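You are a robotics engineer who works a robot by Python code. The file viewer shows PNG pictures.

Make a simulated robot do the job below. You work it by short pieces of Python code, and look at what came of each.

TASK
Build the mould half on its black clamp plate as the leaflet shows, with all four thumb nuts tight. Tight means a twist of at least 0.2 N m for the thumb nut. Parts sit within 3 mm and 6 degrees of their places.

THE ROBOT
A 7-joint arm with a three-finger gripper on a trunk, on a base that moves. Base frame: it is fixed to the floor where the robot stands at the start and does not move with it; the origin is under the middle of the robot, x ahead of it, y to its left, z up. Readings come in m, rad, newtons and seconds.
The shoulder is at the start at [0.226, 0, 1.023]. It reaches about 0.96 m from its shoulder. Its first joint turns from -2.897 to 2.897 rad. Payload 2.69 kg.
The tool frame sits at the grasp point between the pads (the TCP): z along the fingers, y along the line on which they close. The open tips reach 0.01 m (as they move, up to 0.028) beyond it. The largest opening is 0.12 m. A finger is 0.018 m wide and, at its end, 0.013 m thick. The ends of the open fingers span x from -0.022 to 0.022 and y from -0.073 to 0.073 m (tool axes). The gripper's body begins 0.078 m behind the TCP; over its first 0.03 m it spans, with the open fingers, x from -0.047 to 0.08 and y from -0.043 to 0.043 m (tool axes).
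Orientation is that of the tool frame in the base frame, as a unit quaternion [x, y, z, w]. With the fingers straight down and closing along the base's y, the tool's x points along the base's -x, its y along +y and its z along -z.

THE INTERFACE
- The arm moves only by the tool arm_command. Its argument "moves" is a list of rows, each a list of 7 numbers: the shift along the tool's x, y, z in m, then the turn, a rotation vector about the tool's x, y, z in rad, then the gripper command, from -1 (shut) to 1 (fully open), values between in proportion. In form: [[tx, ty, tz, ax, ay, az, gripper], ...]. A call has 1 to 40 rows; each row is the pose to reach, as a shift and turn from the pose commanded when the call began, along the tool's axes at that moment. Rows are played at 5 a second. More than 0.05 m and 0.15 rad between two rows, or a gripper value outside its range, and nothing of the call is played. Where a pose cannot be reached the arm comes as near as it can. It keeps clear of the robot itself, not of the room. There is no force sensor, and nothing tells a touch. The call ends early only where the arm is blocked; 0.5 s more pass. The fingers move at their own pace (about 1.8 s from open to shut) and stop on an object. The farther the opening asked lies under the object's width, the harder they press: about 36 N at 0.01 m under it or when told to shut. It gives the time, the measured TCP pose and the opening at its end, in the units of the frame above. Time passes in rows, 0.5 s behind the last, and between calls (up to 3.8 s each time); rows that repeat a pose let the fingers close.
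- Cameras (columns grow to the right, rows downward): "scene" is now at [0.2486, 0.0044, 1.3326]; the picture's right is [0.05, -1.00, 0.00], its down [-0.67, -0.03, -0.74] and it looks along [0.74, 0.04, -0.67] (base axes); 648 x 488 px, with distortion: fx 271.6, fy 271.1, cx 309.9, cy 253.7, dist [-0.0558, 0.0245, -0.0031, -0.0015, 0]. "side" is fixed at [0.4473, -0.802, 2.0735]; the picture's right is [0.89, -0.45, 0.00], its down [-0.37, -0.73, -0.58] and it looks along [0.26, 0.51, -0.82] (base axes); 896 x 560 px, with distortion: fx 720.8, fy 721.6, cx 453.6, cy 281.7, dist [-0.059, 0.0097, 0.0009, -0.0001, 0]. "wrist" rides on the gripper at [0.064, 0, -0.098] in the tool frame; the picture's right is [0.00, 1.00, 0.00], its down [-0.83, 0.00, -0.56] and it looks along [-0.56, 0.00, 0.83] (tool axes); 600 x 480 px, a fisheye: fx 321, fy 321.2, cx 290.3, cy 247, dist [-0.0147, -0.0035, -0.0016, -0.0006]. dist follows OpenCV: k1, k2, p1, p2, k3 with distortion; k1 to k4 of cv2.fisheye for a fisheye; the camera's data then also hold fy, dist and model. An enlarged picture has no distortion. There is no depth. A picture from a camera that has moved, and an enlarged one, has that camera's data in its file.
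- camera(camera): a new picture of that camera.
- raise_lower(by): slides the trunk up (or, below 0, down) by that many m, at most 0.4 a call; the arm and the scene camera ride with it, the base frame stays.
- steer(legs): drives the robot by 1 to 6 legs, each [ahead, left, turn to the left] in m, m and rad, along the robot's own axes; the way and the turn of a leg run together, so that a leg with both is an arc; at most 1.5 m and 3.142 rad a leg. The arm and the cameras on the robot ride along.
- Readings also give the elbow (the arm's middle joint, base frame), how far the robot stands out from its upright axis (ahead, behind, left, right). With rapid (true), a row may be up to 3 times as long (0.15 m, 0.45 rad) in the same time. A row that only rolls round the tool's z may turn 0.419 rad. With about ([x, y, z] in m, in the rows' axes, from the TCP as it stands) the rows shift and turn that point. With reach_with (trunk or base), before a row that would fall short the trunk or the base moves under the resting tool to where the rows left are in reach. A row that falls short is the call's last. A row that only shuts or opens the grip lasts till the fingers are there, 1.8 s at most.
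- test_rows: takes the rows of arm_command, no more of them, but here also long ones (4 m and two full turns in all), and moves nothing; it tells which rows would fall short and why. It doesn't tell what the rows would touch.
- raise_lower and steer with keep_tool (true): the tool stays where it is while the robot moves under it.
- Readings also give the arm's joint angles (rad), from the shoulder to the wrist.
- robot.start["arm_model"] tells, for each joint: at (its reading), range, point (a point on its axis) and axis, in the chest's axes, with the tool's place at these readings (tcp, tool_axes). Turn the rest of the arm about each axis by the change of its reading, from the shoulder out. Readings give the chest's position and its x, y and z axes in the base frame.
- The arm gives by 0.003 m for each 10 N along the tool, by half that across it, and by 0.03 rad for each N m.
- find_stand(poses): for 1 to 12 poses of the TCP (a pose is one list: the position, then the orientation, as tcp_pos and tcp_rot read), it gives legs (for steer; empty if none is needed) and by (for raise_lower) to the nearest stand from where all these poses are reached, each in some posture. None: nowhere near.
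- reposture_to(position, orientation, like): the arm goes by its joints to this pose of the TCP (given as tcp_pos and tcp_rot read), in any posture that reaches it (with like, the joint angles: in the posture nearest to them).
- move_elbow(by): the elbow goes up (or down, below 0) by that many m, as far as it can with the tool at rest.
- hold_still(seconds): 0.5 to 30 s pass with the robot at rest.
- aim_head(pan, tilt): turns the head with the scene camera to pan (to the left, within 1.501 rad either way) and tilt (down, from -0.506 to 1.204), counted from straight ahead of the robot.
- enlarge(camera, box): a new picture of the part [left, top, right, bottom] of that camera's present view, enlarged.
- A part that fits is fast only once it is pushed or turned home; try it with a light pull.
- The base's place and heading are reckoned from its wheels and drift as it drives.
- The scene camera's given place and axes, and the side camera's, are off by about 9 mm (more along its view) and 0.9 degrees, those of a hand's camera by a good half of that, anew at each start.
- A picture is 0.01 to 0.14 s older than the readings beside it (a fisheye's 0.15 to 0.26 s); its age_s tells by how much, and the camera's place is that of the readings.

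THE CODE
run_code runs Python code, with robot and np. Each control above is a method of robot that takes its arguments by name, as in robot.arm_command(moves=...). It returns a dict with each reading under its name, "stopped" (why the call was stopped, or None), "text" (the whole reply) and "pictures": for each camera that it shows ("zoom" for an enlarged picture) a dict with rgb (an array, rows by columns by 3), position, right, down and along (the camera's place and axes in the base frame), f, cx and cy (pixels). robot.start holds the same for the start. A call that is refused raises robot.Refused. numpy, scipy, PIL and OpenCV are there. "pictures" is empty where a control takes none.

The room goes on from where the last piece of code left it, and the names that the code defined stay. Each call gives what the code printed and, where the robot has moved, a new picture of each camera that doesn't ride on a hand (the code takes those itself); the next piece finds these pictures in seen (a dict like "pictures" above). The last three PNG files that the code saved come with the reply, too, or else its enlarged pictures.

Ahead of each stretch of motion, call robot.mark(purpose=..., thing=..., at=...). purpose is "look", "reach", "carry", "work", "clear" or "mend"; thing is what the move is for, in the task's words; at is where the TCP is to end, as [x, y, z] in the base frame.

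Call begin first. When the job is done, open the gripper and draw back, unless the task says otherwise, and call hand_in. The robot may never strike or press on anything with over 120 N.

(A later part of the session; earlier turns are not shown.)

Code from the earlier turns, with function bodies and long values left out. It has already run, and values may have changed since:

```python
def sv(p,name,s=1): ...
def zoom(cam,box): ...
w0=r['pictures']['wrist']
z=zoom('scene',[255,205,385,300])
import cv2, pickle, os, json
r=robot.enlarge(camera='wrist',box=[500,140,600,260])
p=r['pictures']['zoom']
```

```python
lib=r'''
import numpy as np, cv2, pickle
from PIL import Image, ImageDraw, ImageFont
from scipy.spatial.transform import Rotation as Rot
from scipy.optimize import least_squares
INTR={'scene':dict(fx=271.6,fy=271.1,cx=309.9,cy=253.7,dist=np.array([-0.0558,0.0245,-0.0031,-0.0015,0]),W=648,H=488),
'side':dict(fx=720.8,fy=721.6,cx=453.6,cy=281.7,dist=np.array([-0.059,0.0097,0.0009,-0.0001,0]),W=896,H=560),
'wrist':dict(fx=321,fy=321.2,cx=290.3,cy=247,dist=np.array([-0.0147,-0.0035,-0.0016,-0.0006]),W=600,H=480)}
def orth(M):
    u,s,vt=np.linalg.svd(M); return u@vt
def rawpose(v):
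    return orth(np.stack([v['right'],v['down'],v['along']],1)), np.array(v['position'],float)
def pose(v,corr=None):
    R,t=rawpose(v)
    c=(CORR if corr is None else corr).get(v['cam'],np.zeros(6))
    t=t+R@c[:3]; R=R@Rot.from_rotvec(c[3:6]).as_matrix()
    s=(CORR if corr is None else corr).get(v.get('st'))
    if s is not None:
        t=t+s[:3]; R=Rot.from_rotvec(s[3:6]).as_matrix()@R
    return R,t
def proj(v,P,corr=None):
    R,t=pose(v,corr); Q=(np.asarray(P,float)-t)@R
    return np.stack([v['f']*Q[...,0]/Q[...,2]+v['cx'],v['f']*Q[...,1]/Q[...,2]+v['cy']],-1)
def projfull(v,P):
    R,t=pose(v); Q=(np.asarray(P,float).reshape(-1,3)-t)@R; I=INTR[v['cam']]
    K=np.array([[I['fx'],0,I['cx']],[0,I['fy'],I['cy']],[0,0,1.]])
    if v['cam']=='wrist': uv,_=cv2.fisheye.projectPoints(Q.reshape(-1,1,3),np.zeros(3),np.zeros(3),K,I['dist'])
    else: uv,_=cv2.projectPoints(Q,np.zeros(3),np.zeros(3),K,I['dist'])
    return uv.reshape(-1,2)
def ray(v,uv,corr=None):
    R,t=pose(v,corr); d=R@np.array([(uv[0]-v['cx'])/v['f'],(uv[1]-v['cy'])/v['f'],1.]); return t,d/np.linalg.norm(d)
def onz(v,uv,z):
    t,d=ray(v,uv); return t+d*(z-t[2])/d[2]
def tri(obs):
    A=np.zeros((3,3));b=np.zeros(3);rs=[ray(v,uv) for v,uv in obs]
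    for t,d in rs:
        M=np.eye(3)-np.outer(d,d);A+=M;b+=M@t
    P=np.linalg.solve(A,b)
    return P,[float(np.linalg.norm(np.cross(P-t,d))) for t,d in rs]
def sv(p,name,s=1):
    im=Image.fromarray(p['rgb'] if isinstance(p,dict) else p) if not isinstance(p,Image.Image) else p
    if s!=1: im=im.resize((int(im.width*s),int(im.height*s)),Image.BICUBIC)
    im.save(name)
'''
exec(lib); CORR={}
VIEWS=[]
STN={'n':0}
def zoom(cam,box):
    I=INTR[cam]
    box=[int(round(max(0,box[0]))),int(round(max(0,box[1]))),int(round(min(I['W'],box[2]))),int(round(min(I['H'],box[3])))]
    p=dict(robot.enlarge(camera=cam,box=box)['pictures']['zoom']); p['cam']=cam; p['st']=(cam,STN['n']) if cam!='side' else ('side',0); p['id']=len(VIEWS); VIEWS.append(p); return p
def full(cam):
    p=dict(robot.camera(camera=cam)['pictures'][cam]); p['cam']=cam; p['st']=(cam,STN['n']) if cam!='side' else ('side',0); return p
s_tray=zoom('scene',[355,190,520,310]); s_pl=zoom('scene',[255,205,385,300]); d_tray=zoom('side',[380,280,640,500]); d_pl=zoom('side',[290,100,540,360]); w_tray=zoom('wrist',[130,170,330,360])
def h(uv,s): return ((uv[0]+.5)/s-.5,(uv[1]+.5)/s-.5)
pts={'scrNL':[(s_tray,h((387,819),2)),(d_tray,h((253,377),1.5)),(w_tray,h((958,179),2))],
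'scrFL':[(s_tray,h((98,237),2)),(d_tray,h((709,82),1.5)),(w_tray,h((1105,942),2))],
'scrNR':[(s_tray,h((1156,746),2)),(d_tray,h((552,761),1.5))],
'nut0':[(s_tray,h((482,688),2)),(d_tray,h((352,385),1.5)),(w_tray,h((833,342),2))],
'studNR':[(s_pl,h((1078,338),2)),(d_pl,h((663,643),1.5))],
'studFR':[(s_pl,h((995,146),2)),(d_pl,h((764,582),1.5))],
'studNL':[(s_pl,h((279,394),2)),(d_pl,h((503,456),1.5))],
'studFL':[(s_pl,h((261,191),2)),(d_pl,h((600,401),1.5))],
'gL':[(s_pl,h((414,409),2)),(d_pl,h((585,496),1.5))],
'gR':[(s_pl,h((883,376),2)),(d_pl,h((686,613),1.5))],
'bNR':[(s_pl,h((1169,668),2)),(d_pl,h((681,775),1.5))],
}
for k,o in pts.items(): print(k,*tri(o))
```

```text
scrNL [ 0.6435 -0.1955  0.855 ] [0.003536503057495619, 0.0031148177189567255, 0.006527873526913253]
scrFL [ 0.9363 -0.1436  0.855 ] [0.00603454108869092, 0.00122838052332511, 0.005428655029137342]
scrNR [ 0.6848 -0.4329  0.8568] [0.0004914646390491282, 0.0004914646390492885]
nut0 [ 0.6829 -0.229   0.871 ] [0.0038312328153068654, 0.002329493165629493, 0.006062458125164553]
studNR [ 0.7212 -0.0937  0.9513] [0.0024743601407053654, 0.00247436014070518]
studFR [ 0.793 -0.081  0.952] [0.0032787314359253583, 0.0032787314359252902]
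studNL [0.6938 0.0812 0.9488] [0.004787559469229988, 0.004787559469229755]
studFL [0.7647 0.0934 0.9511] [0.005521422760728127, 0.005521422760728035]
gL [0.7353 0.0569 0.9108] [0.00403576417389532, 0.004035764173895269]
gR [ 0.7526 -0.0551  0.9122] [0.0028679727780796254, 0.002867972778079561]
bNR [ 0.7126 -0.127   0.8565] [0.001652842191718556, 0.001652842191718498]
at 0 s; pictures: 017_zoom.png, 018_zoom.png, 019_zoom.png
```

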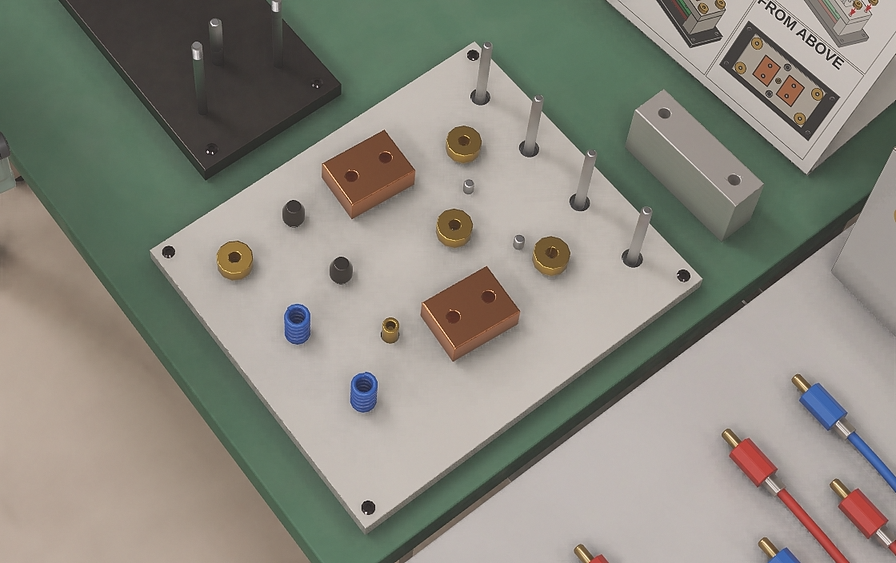

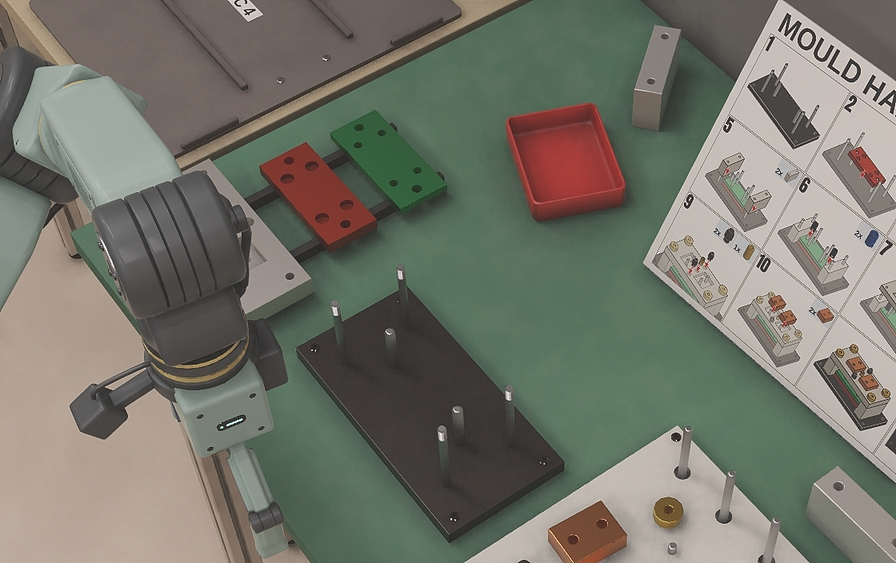

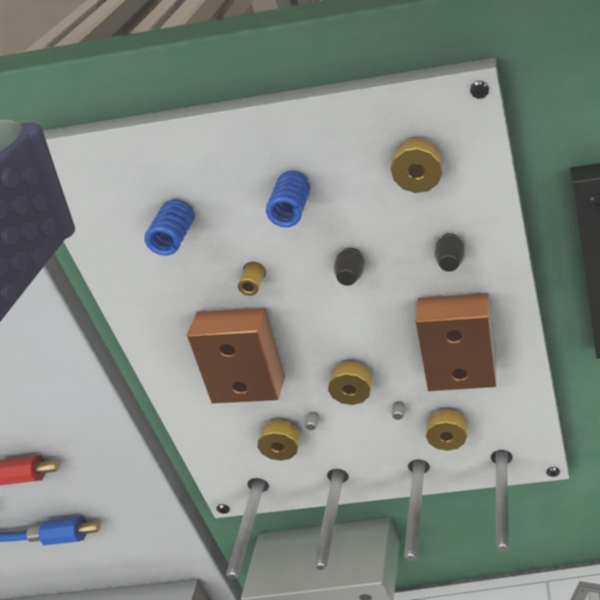

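```python
lib2=r'''
def cover(cam,Ps,pad=6,zoomf=6.0):
    """tiles at ~zoomf covering world points Ps"""
    f=full(cam); uv=projfull(f,Ps); I=INTR[cam]
    x0,y0=np.maximum(uv.min(0)-pad,0); x1,y1=np.minimum(uv.max(0)+pad,[I['W'],I['H']])
    tw=I['W']/zoomf; th=(I['H'] if cam!='wrist' else 600)/zoomf
    if cam=='wrist': tw*=.8; th*=.8
    nx=max(1,int(np.ceil((x1-x0-.12*tw)/(tw*.88)))); ny=max(1,int(np.ceil((y1-y0-.12*th)/(th*.88))))
    out=[]
    for cx in (np.linspace(x0+tw/2,x1-tw/2,nx) if nx>1 else [(x0+x1)/2]):
        for cy in (np.linspace(y0+th/2,y1-th/2,ny) if ny>1 else [(y0+y1)/2]):
            cx_=np.clip(cx,tw/2,I['W']-tw/2); cy_=np.clip(cy,th/2,I['H']-th/2)
            out.append(zoom(cam,[cx_-tw/2,cy_-th/2,cx_+tw/2,cy_+th/2]))
    return out
def box3(x0,x1,y0,y1,z0,z1): return np.array([[x,y,z] for x in np.linspace(x0,x1,4) for y in np.linspace(y0,y1,4) for z in (z0,z1)])
def sample(vs,P):
    if isinstance(vs,dict): vs=[vs]
    sh=P.shape[:-1]; out=np.zeros(sh+(3,),np.float32); best=np.full(sh,-1.0)
    for v in vs:
        uv=proj(v,P).astype(np.float32); H,W=v['rgb'].shape[:2]
        m=np.minimum(np.minimum(uv[...,0],W-1-uv[...,0]),np.minimum(uv[...,1],H-1-uv[...,1]))
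        sc=np.where(m>1,v['f']*(1+np.minimum(m,200)/2000),-1)
        k=sc>best
        if not k.any(): continue
        im=cv2.remap(v['rgb'],uv[...,0],uv[...,1],cv2.INTER_CUBIC)
        out[k]=im[k]; best[k]=sc[k]
    return out.astype(np.uint8)
def topgrid(c,size,res,yaw=0):
    # picture: up = +x (turned by yaw), left = +y
    if np.isscalar(size): size=(size,size)
    nx=int(size[0]/res); ny=int(size[1]/res)
    a=-(np.arange(nx)-(nx-1)/2)*res; b=-(np.arange(ny)-(ny-1)/2)*res
    ex=np.array([np.cos(yaw),np.sin(yaw),0]); ey=np.array([-np.sin(yaw),np.cos(yaw),0])
    return np.asarray(c,float)+a[:,None,None]*ex+b[None,:,None]*ey
def rect(vs,c,size,res,yaw=0): return sample(vs,topgrid(c,size,res,yaw))
try: FONT=ImageFont.load_default(14)
except Exception: FONT=ImageFont.load_default()
def rectg(vs,c,size,res,step=0.01,yaw=0,gain=1.0,marks=None):
    im=rect(vs,c,size,res,yaw); im=np.clip(im.astype(float)*gain,0,255).astype(np.uint8)
    I=Image.fromarray(im); d=ImageDraw.Draw(I,'RGBA'); H,W=im.shape[:2]
    if step:
      if yaw==0:
        for x in np.arange(np.ceil((c[0]-H/2*res)/step),np.floor((c[0]+H/2*res)/step)+1)*step:
            v=(H-1)/2-(x-c[0])/res; d.line([(0,v),(W,v)],fill=(255,255,0,70)); d.text((2,v),'%.0f'%(x*1000),fill=(255,255,0,255),font=FONT)
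        for y in np.arange(np.ceil((c[1]-W/2*res)/step),np.floor((c[1]+W/2*res)/step)+1)*step:
            u=(W-1)/2-(y-c[1])/res; d.line([(u,0),(u,H)],fill=(255,255,0,70)); d.text((u,2),'%.0f'%(y*1000),fill=(255,255,0,255),font=FONT)
      else:
        for k in range(-50,51):
            v=(H-1)/2-k*step/res; u=(W-1)/2-k*step/res; al=140 if k==0 else 60
            d.line([(0,v),(W,v)],fill=(255,255,0,al)); d.line([(u,0),(u,H)],fill=(255,255,0,al)); d.text((2,v),'%.0f'%(k*step*1000),fill=(255,255,0,255),font=FONT); d.text((u,2),'%.0f'%(k*step*1000),fill=(255,255,0,255),font=FONT)
    for m in (marks or []):
        q=np.array(m[:2])-np.array(c[:2]); a=q@[np.cos(yaw),np.sin(yaw)]; b=q@[-np.sin(yaw),np.cos(yaw)]
        u=(W-1)/2-b/res; v=(H-1)/2-a/res; r_=m[2]/res
        d.ellipse([u-r_,v-r_,u+r_,v+r_],outline=(255,0,255,255)); d.point([u,v],fill=(255,0,255,255))
    return I
def mont(ims,cols,labels=None):
    ims=[Image.fromarray(i) if isinstance(i,np.ndarray) else i for i in ims]
    w=max(i.width for i in ims);h_=max(i.height for i in ims); rows=(len(ims)+cols-1)//cols
    M=Image.new('RGB',(cols*(w+2),rows*(h_+2)))
    for k,i in enumerate(ims):
        M.paste(i,((k%cols)*(w+2),(k//cols)*(h_+2)))
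        if labels: ImageDraw.Draw(M).text(((k%cols)*(w+2)+3,(k//cols)*(h_+2)+h_-17),labels[k],fill=(0,255,255),font=FONT)
    return M
'''
exec(lib2)
import time; t0=time.time()
S0=cover('scene',box3(.62,1.05,-.46,.16,.84,.96))
D0=cover('side',box3(.55,1.15,-.46,.46,.84,.93))
W0=cover('wrist',np.vstack([box3(.62,1.02,-.46,.0,.84,.96)]))+[zoom('wrist',b) for b in ([500,150,550,200],[500,190,550,240],[545,150,595,200],[545,190,595,240])]
print(len(S0),len(D0),len(W0),time.time()-t0)
sv(rectg(D0,[.85,0,.856],(.62,.96),.0007,.05),'a.png')
sv(rectg(S0,[.85,0,.856],(.62,.96),.0007,.05),'b.png')
sv(rectg(W0,[.85,0,.856],(.62,.96),.0007,.05),'c.png')
```

```text
12 24 28 83.36293864250183
at 0 s; pictures: a.png, b.png, c.png
```

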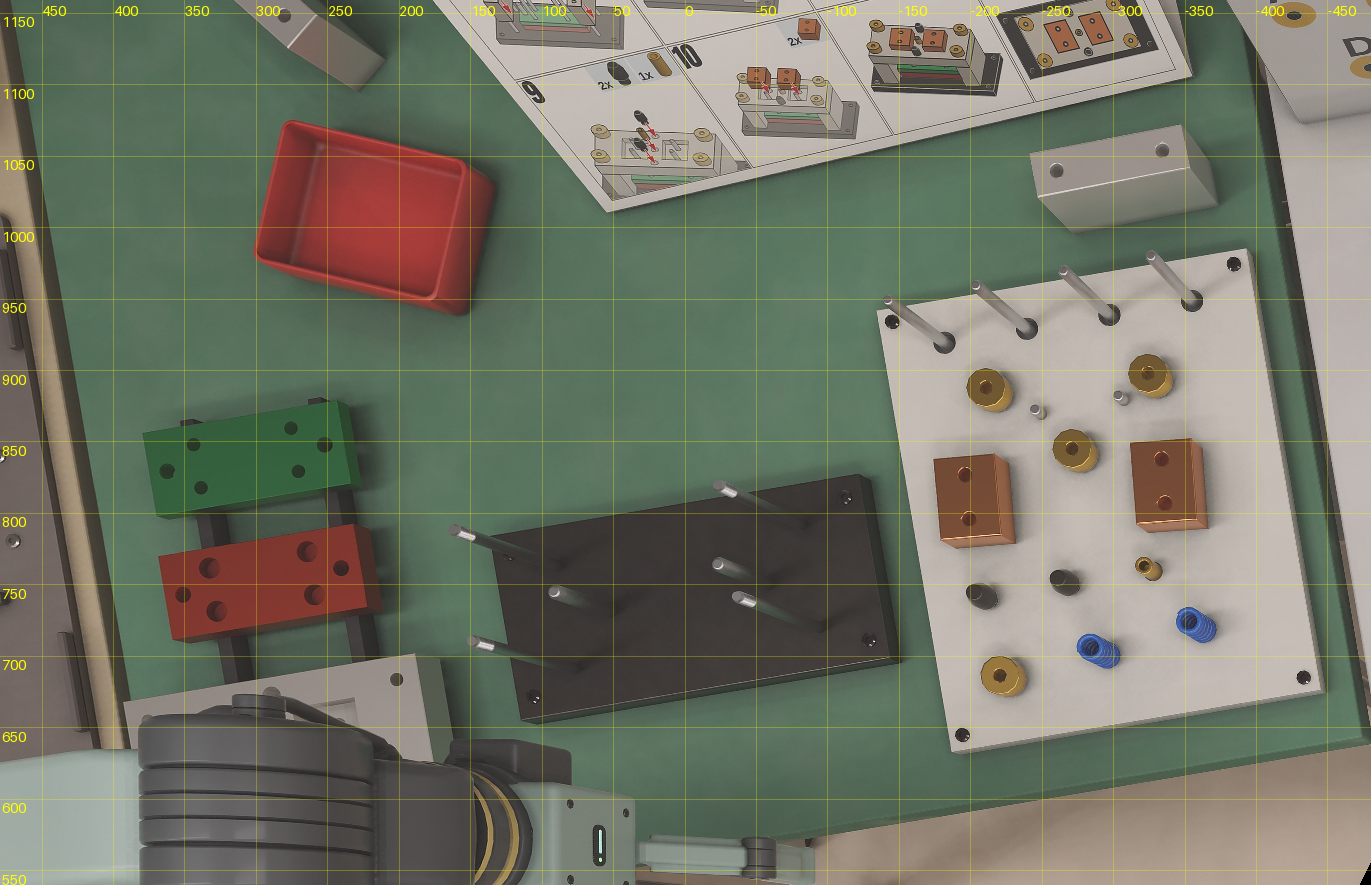

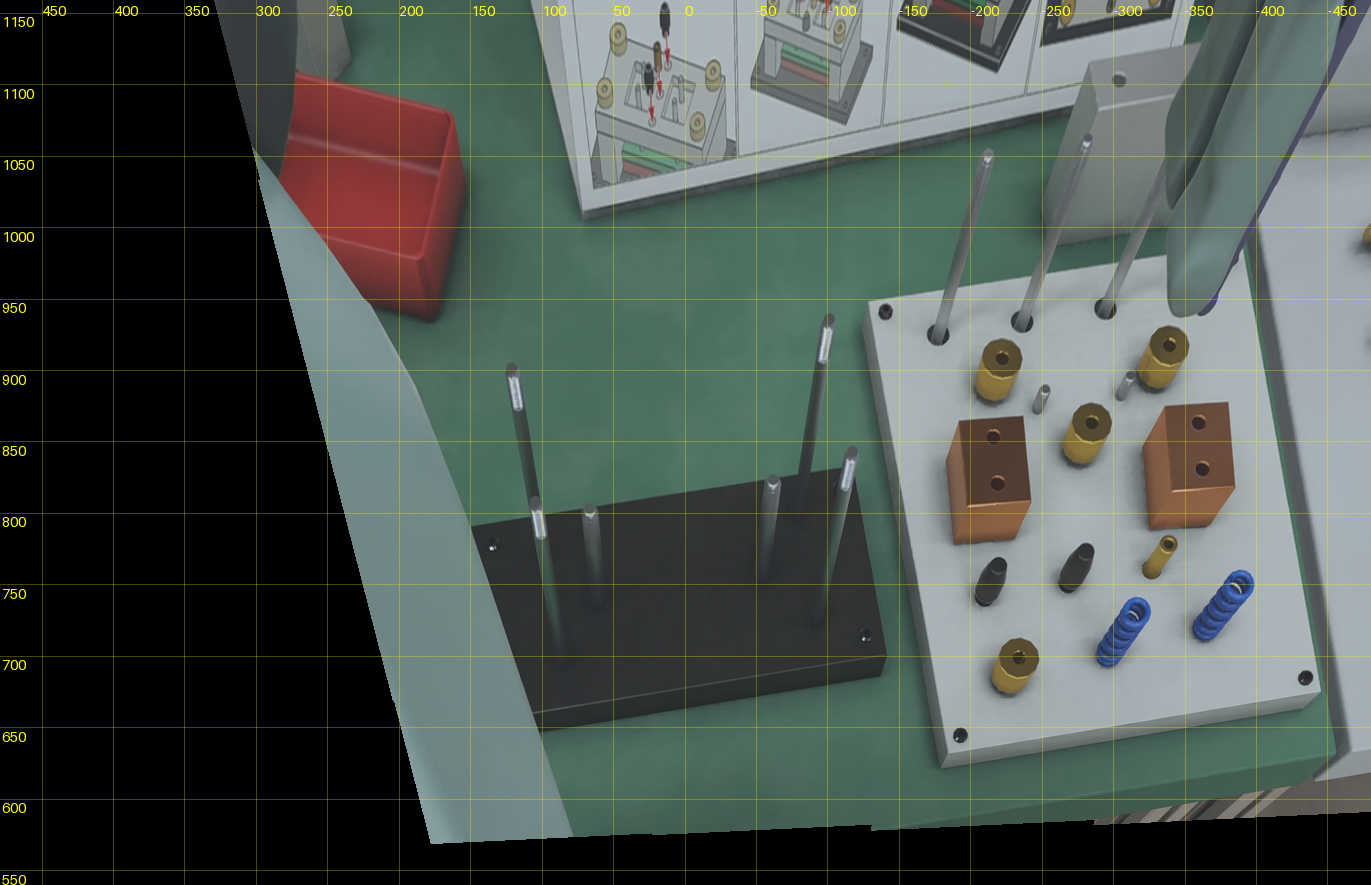

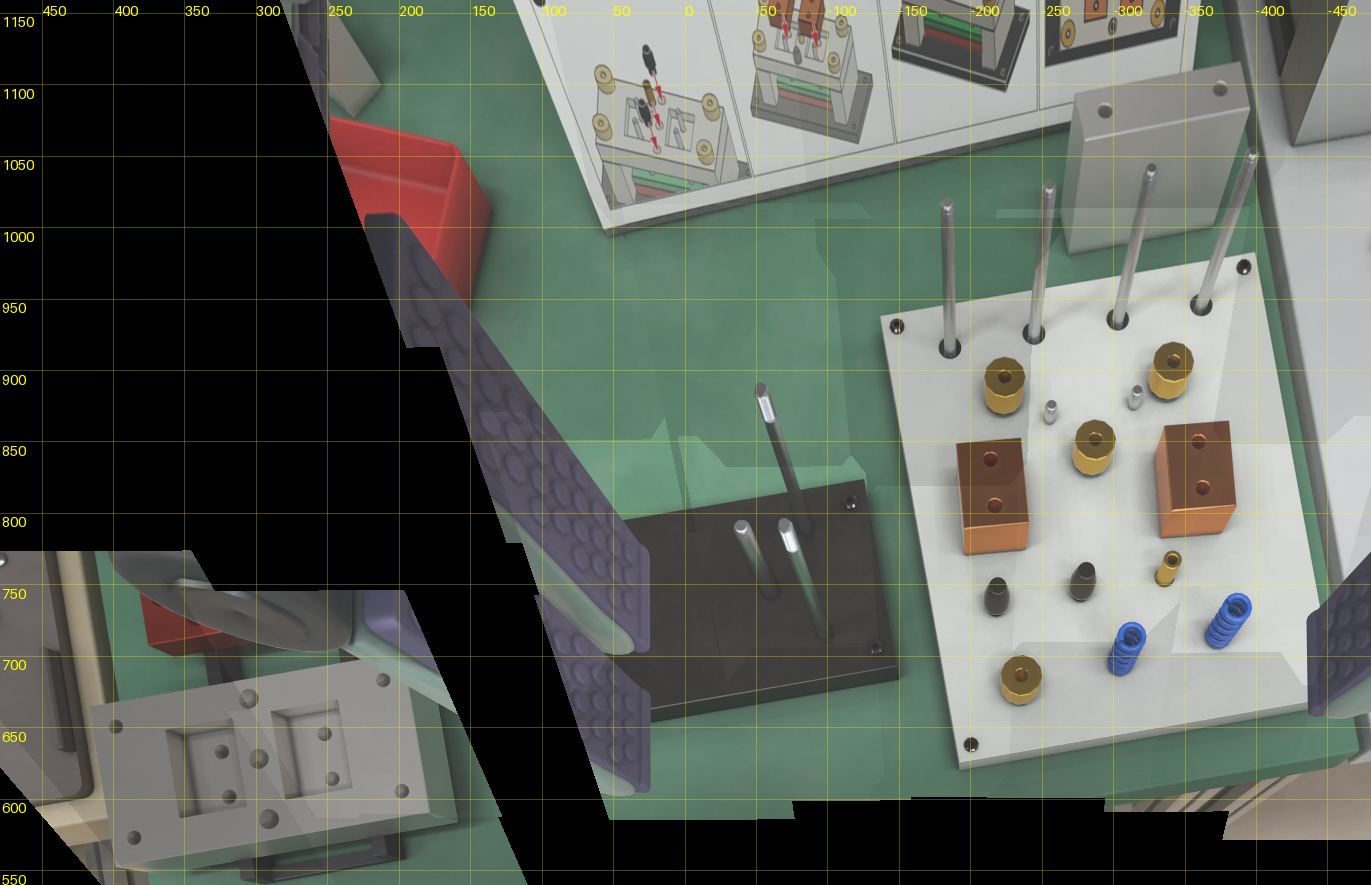

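```python
f1=zoom('wrist',[400,160,560,360]); f2=zoom('wrist',[20,180,170,340]); f3=zoom('scene',[410,110,610,230]); f4=zoom('side',[270,280,380,380])
sv(mont([f1['rgb'],f2['rgb']],2),'a.png',1.3); sv(f3,'b.png',2); sv(f4,'c.png',1.3)
```

```text
at 0 s; pictures: a.png, b.png, c.png
```

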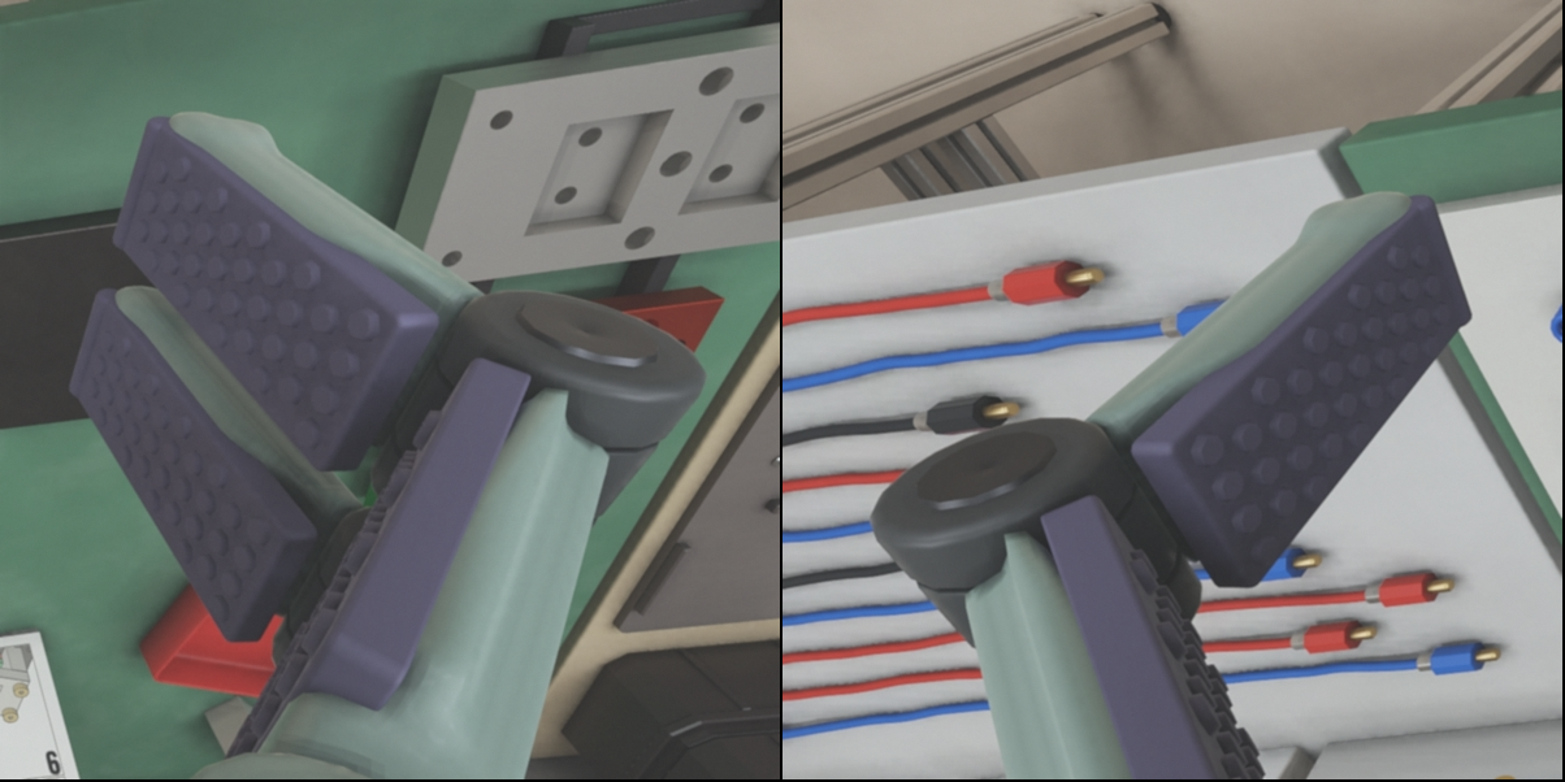

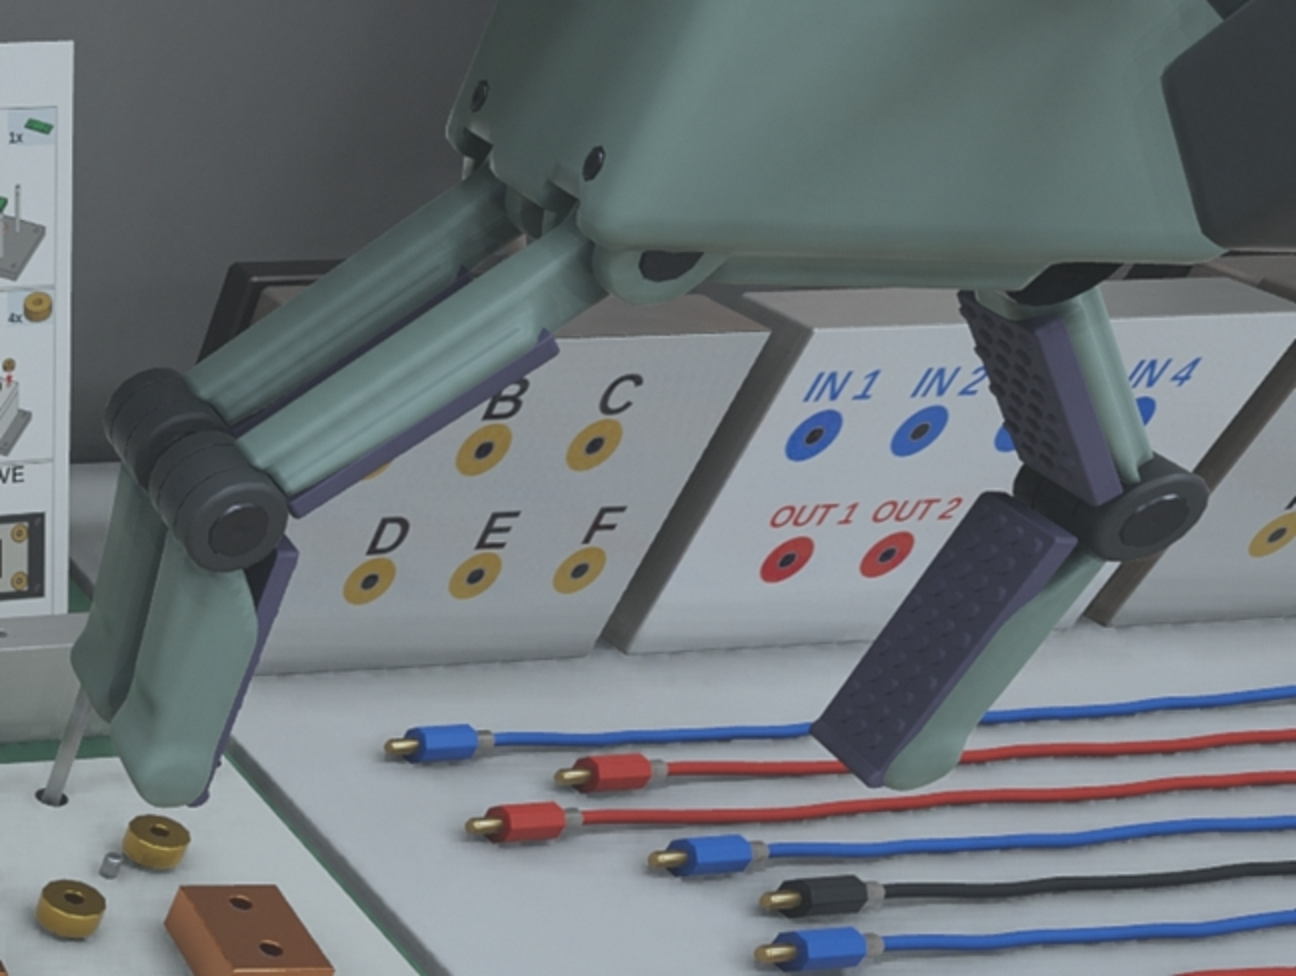

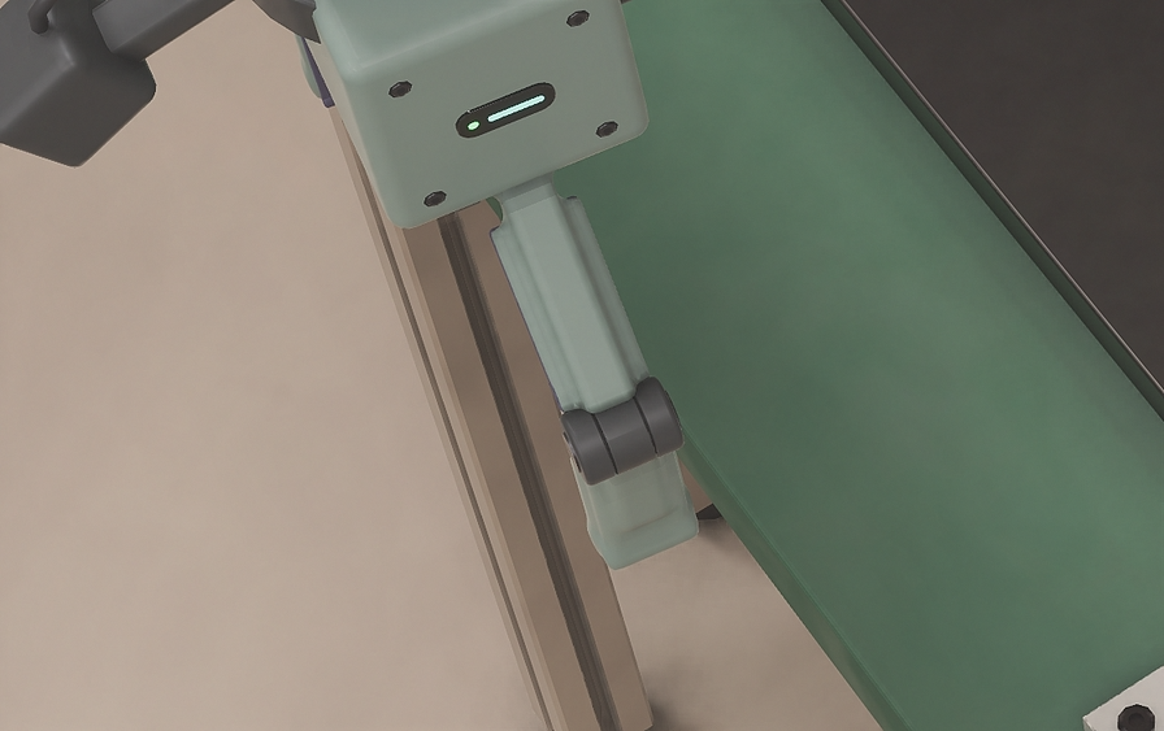

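```python
st=robot.start
Rt0=Rot.from_quat(st['tcp_rot']).as_matrix(); t0=np.array(st['tcp_pos'])
Rc,tc=rawpose(W0[0]); print('cam in tool',Rt0.T@(tc-t0)); print(Rt0.T@Rc)
def intool(v,uv,y):
    t,d=ray(v,uv); t=Rt0.T@(t-t0); d=Rt0.T@d; return t+d*(y-t[1])/d[1]
for uv in [(150,120),(113,238),(100,292),(70,385),(400,322),(315,468),(285,540),(225,635)]: print(uv,intool(f1,h(uv,1.3),.06))
for uv in [(645,198),(688,316),(386,448),(468,586)]: print(uv,intool(f2,h(uv,1.3),-.06))
for uv in [(813,735),(876,786),(985,497),(1050,535)]: print('scene thumb',uv,intool(f3,h(uv,2),-.06))
AM=st['arm_model']
def fk(q,chest):
    R=np.eye(3);t=np.zeros(3); pts=[];axs=[]
    for i in range(7):
        a=np.array(AM['axis'][i]);a=a/np.linalg.norm(a);p=np.array(AM['point'][i])
        pts.append(R@p+t+chest); axs.append(R@a)
        Ri=Rot.from_rotvec(a*(q[i]-AM['at'][i])).as_matrix()
        t=t+R@(p-Ri@p); R=R@Ri
    return R@np.array(AM['tool_axes']).T, R@np.array(AM['tcp'])+t+chest, np.array(pts),np.array(axs)
R,t,pp,aa=fk(st['joint angles'],np.array(st['chest position'])); print(R,t,pp)
R,t,pp,aa=fk(np.zeros(7),np.zeros(3)); print(R,t,pp,aa)
```

```text
cam in tool [ 0.0642  0.0015 -0.0953]
[[ 0.0024 -0.8304 -0.5572]
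 [ 1.      0.0024  0.0008]
 [ 0.0007 -0.5572  0.8304]]
(150, 120) [0.0243 0.06   0.0143]
(113, 238) [0.0068 0.06   0.0148]
(100, 292) [-0.0017  0.06    0.0139]
(70, 385) [-0.0192  0.06    0.0145]
(400, 322) [ 0.0246  0.06   -0.0344]
(315, 468) [ 0.0076  0.06   -0.0337]
(285, 540) [-0.0013  0.06   -0.0346]
(225, 635) [-0.0176  0.06   -0.0336]
(645, 198) [ 0.013  -0.06    0.0091]
(688, 316) [-0.0045 -0.06    0.0102]
(386, 448) [ 0.0135 -0.06   -0.0368]
(468, 586) [-0.0027 -0.06   -0.0367]
scene thumb (813, 735) [-0.0116 -0.06    0.0187]
scene thumb (876, 786) [ 0.0069 -0.06    0.0177]
scene thumb (985, 497) [-0.0096 -0.06   -0.0303]
scene thumb (1050, 535) [ 0.0058 -0.06   -0.0309]
[[-1.      0.0003 -0.0025]
 [ 0.0003  1.      0.0009]
 [ 0.0025  0.0009 -1.    ]] [ 0.5231 -0.1953  1.1733] [[ 0.2266 -0.0001  1.1235]
 [ 0.2266 -0.0001  1.0235]
 [ 0.3059  0.045   1.0813]
 [ 0.4949  0.1201  1.2343]
 [ 0.522   0.026   1.3046]
 [ 0.5237 -0.1956  1.4087]
 [ 0.5235 -0.1955  1.3387]]
[[-1.     -0.      0.0001]
 [-0.      1.      0.0001]
 [-0.0001  0.0001 -1.    ]] [ 0.1003  0.0002 -0.9554] [[ 0.1     0.      0.1   ]
 [ 0.1     0.      0.    ]
 [ 0.1     0.     -0.108 ]
 [ 0.1354  0.0001 -0.36  ]
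 [ 0.1001  0.0001 -0.4752]
 [ 0.1002  0.0002 -0.72  ]
 [ 0.1002  0.0002 -0.79  ]] [[ 0.      0.     -1.    ]
 [ 0.     -1.      0.    ]
 [ 0.0001  0.0001 -1.    ]
 [-0.0001 -1.     -0.0001]
 [ 0.      0.0001 -1.    ]
 [-0.0001 -1.     -0.0001]
 [ 0.0001  0.0001 -1.    ]]
at 0 s; pictures: none, as the robot has not moved
```

```python
for uv in [(997,54),(976,121)]: print(onz(d_pl,h(uv,1.5),.916))
for uv in [(997,169),(1100,269)]: print(onz(d_tray,h(uv,1.5),.916))
print('cam in side', projfull(full('side'),[W0[0]['position']]))
yaw=np.radians(9.7)
sv(mont([rectg(D0,[.745,.278,.870],(.09,.17),.00015,.01,yaw,1.5),rectg(D0,[.83,.29,.862],(.09,.17),.00015,.01,yaw,1.5)],1),'a.png')
sv(rectg(W0,[.612,.262,.876],(.14,.24),.0002,.01,yaw,1.3),'b.png')
sv(mont([rectg(D0,[1.108,.235,.916],(.16,.16),.00025,.01,0,1.3),rectg(D0,[1.02,-.315,.916],(.16,.16),.00025,.01,0,1.3)],2),'c.png')
```

```text
[1.162  0.2817 0.916 ]
[1.1143 0.2284 0.916 ]
[ 1.0115 -0.2861  0.916 ]
[ 1.0243 -0.3563  0.916 ]
cam in side [[256.9756 293.3674]]
at 0 s; pictures: a.png, b.png, c.png
```

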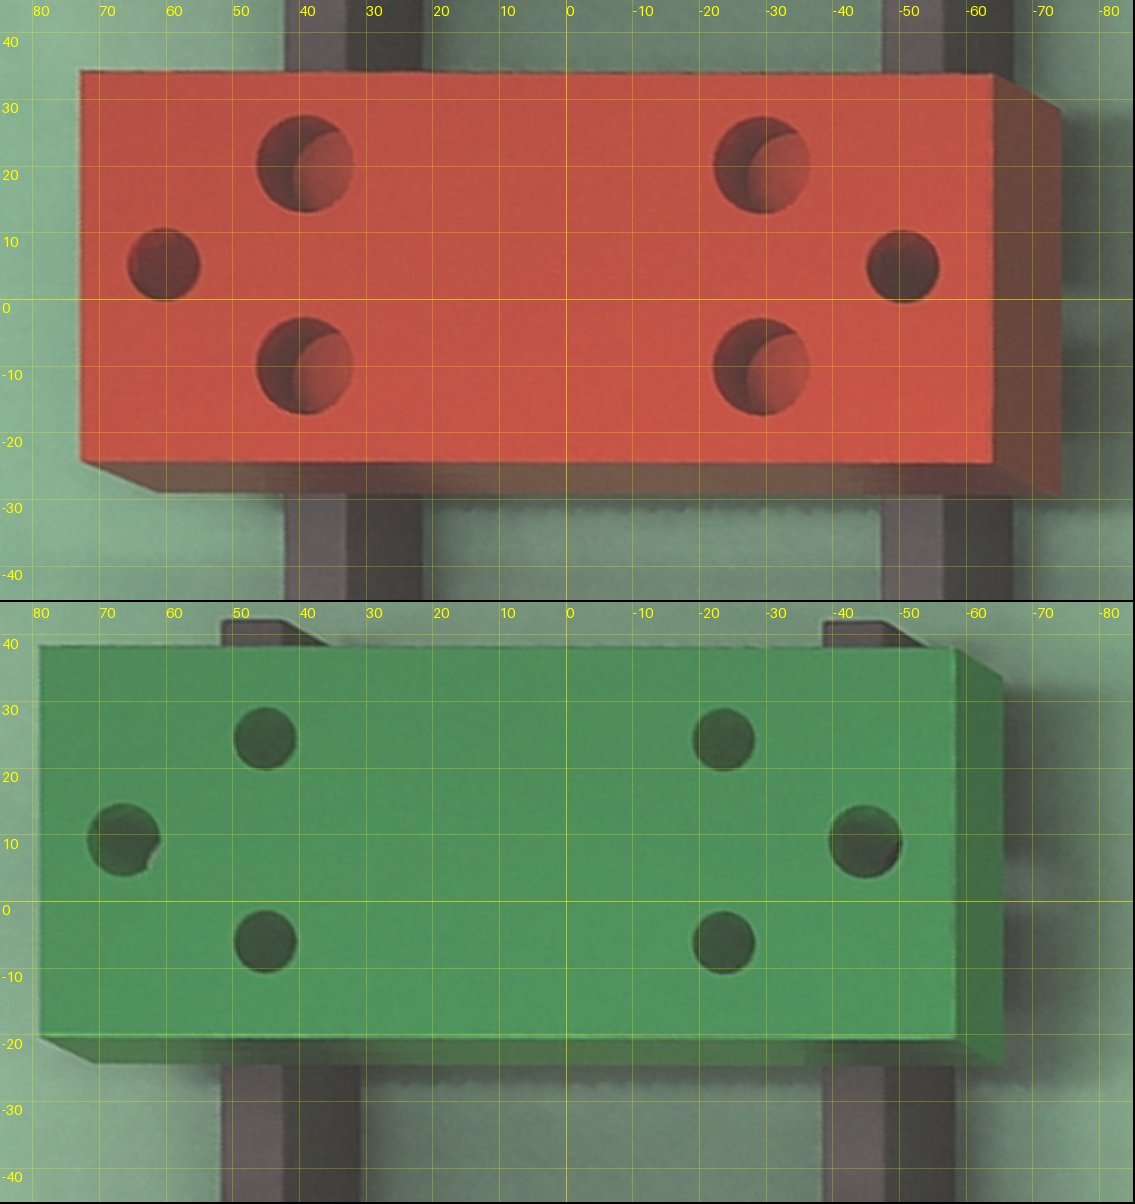

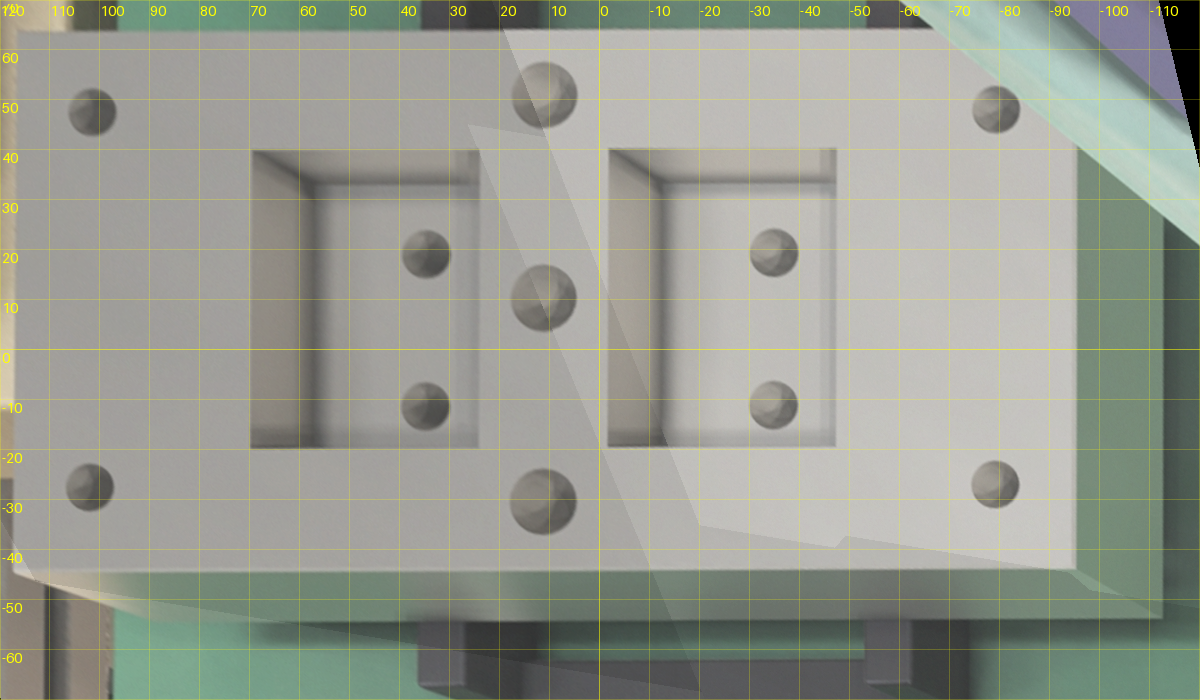

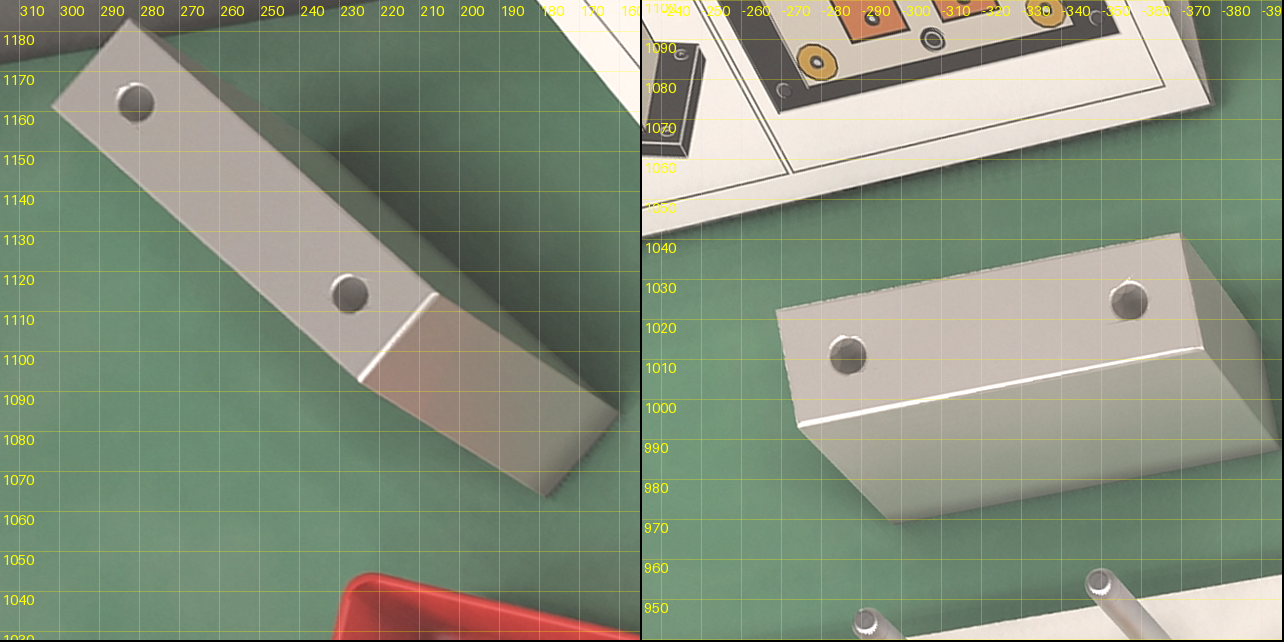

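```python
def Rtool(psi,tilt=0):
    """psi: azimuth of tool x (deg); tilt: about tool y (deg), + puts the fingers toward tool +x"""
    p=np.radians(psi); x=np.array([np.cos(p),np.sin(p),0]); z=np.array([0,0,-1.]); y=np.cross(z,x)
    return np.stack([x,y,z],1)@Rot.from_rotvec([0,np.radians(tilt),0]).as_matrix()
RNG=np.array(AM['range'])
def ik(R,p,chest,q0,w=1e-3):
    def f(q):
        R1,t1,_,_=fk(q,chest); return np.r_[t1-p,0.2*Rot.from_matrix(R1@R.T).as_rotvec(),w*(q-q0)]
    s=least_squares(f,np.clip(q0,RNG[:,0]+1e-3,RNG[:,1]-1e-3),bounds=(RNG[:,0],RNG[:,1])); return s.x,np.linalg.norm(s.fun[:6])
def P7(p,R): return [float(x) for x in list(p)+list(Rot.from_matrix(R).as_quat())]
T=[([.745,.278,.88],Rtool(-80)),([.83,.29,.88],Rtool(-80)),([.62,.272,.88],Rtool(-80)),([.744,0,.87],Rtool(-80)),([.744,0,1.02],Rtool(-80)),
([1.147,.268,.90],Rtool(48,25)),([1.147,.268,.97],Rtool(48,25)),([1.025,-.31,.90],Rtool(-80)),([1.025,-.31,.98],Rtool(-80)),([.95,-.355,.93],Rtool(10)),([.68,-.23,.88],Rtool(10)),([.71,.08,.97],Rtool(10))]
print(robot.find_stand(poses=[P7(*t) for t in T])['text'])
q0=np.array([-.5,2.0,.9,1.7,.8,1.7,0])
for b in (.19,.21):
    ch=np.array([.1266+b,0,1.0235])
    for p,R in T:
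        q,e=ik(R,np.array(p),ch,q0); print(b,p,q.round(2),round(e,4))
```

```text
legs: [[0.3, -0.075, 0.0]]
by: -0.1
0.19 [0.745, 0.278, 0.88] [-1.72  1.66  1.38  2.03  1.41  1.7   1.07] 0.0
0.19 [0.83, 0.29, 0.88] [-1.5   1.71  1.45  1.76  1.41  1.66  1.12] 0.0
0.19 [0.62, 0.272, 0.88] [-2.05  1.5   1.25  2.32  1.4   1.85  1.11] 0.0
0.19 [0.744, 0, 0.87] [-1.21  1.73  1.37  2.37  1.32  1.6   0.22] 0.0
0.19 [0.744, 0, 1.02] [-1.11  1.77  0.97  2.16  1.05  1.93  0.18] 0.0
0.19 [1.147, 0.268, 0.9] [-0.65  1.76  1.7   0.73  1.7   1.36 -0.94] 0.0
0.19 [1.147, 0.268, 0.97] [-0.58  1.84  1.69  0.58  1.65  1.44 -0.84] 0.0
0.19 [1.025, -0.31, 0.9] [0.07 1.75 1.59 0.79 1.43 1.69 0.53] 0.0
0.19 [1.025, -0.31, 0.98] [0.16 1.85 1.56 0.59 1.42 1.81 0.62] 0.0
0.19 [0.95, -0.355, 0.93] [ 0.04  1.86  1.63  1.06  1.29  1.66 -1.28] 0.0
0.19 [0.68, -0.23, 0.88] [-0.51  2.16  1.54  2.29  1.08  1.21 -1.88] 0.0
0.19 [0.71, 0.08, 0.97] [-1.58  1.98  1.14  2.31  0.98  1.59 -1.  ] 0.0
0.21 [0.745, 0.278, 0.88] [-1.78  1.64  1.36  2.08  1.4   1.72  1.07] 0.0
0.21 [0.83, 0.29, 0.88] [-1.56  1.7   1.44  1.82  1.41  1.67  1.12] 0.0
0.21 [0.62, 0.272, 0.88] [-2.11  1.47  1.23  2.36  1.4   1.88  1.14] 0.0
0.21 [0.744, 0, 0.87] [-1.24  1.72  1.35  2.43  1.31  1.6   0.19] 0.0
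0.21 [0.744, 0, 1.02] [-1.12  1.75  0.93  2.21  1.01  1.94  0.14] 0.0
0.21 [1.147, 0.268, 0.9] [-0.75  1.77  1.68  0.9   1.71  1.37 -1.02] 0.0
0.21 [1.147, 0.268, 0.97] [-0.7   1.86  1.66  0.8   1.65  1.45 -0.93] 0.0
0.21 [1.025, -0.31, 0.9] [0.01 1.76 1.58 0.94 1.41 1.68 0.44] 0.0
0.21 [1.025, -0.31, 0.98] [0.08 1.86 1.54 0.79 1.38 1.8  0.51] 0.0
0.21 [0.95, -0.355, 0.93] [ 0.01  1.88  1.63  1.16  1.26  1.64 -1.35] 0.0
0.21 [0.68, -0.23, 0.88] [-0.5   2.16  1.51  2.34  1.08  1.21 -1.93] 0.0
0.21 [0.71, 0.08, 0.97] [-1.63  1.96  1.09  2.36  0.97  1.6  -1.02] 0.0
at 0 s; pictures: scene, side
```

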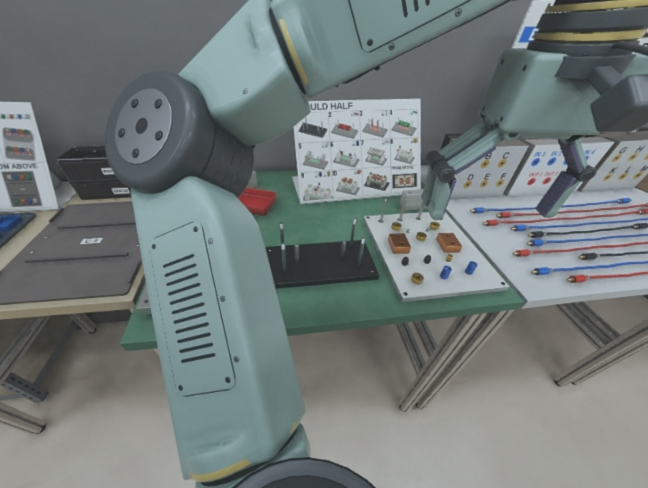

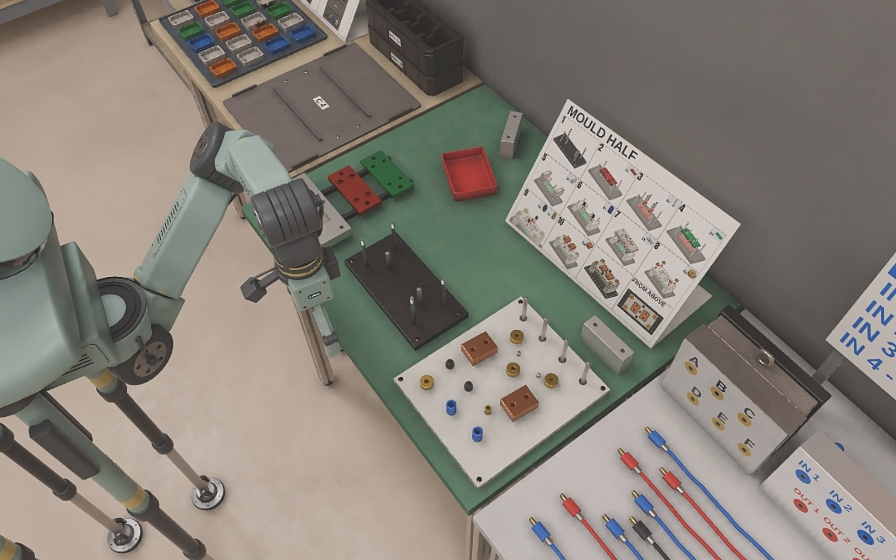

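```python
LOG=[]
def rec(r,tag=''):
    STN['n']+=1
    d={k:v for k,v in r.items() if k not in('pictures','text')}; d['tag']=tag; d['st']=STN['n']; LOG.append(d); return d
robot.mark(purpose='reach',thing='red plate',at=[.745,.278,.885])
r=robot.steer(legs=[[.19,0,0]]); rec(r,'steer'); print(r['text'])
w1=full('wrist'); sv(w1,'a.png',2); print({k:v for k,v in w1.items() if k!='rgb'})
Rt=Rot.from_quat(r['tcp_rot']).as_matrix(); Rc,tc=rawpose(w1); print(Rt.T@(tc-r['tcp_pos'])); print(Rt.T@Rc)
print(fk(r['joint angles'],np.array(r['chest position']))[:2])
```

```text
clock: 1.4
tcp_pos: [0.7198, -0.1943, 1.1717]
tcp_rot: [-0.001, 1.0, 0.0, -0.002]
width: 0.1201
joint angles: [-0.517, 2.136, 0.927, 1.714, 0.838, 2.011, 1.578]
elbow: [0.6868, 0.1192, 1.2329]
trunk travel left (down, up): [-0.6, 0.013]
robot x, y, heading: [0.1941, -0.0006, -0.003]
stands out: [0.587, 0.306, 0.306, 0.306]
chest position: [0.3226, -0.0006, 1.0236]
chest axes: [[1.0, 0.0013, -0.0021], [-0.0013, 1.0, 0.0], [0.0021, 0.0, 1.0]]
head pan, tilt: [0.047, 0.742]
{'position': array([ 0.6551, -0.1963,  1.2711]), 'right': array([-0.0068,  1.    ,  0.0007]), 'down': array([0.8342, 0.0053, 0.5515]), 'along': array([ 0.5515,  0.0043, -0.8342]), 'f': 321.0, 'cx': 290.3, 'cy': 247.0, 'fy': 321.2, 'dist': array([-0.0147, -0.0035, -0.0016, -0.0006]), 'model': 'fisheye', 'age_s': 0.242, 'cam': 'wrist', 'st': ('wrist', 1)}
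[ 0.0651 -0.0019 -0.0991]
[[ 0.0048 -0.832  -0.5548]
 [ 1.      0.0036  0.0032]
 [-0.0007 -0.5548  0.832 ]]
(array([[-1.    , -0.0021, -0.004 ],
       [-0.0021,  1.    ,  0.001 ],
       [ 0.004 ,  0.001 , -1.    ]]), array([ 0.7199, -0.1957,  1.1732]))
at 1 s; pictures: scene, side, a.png
```

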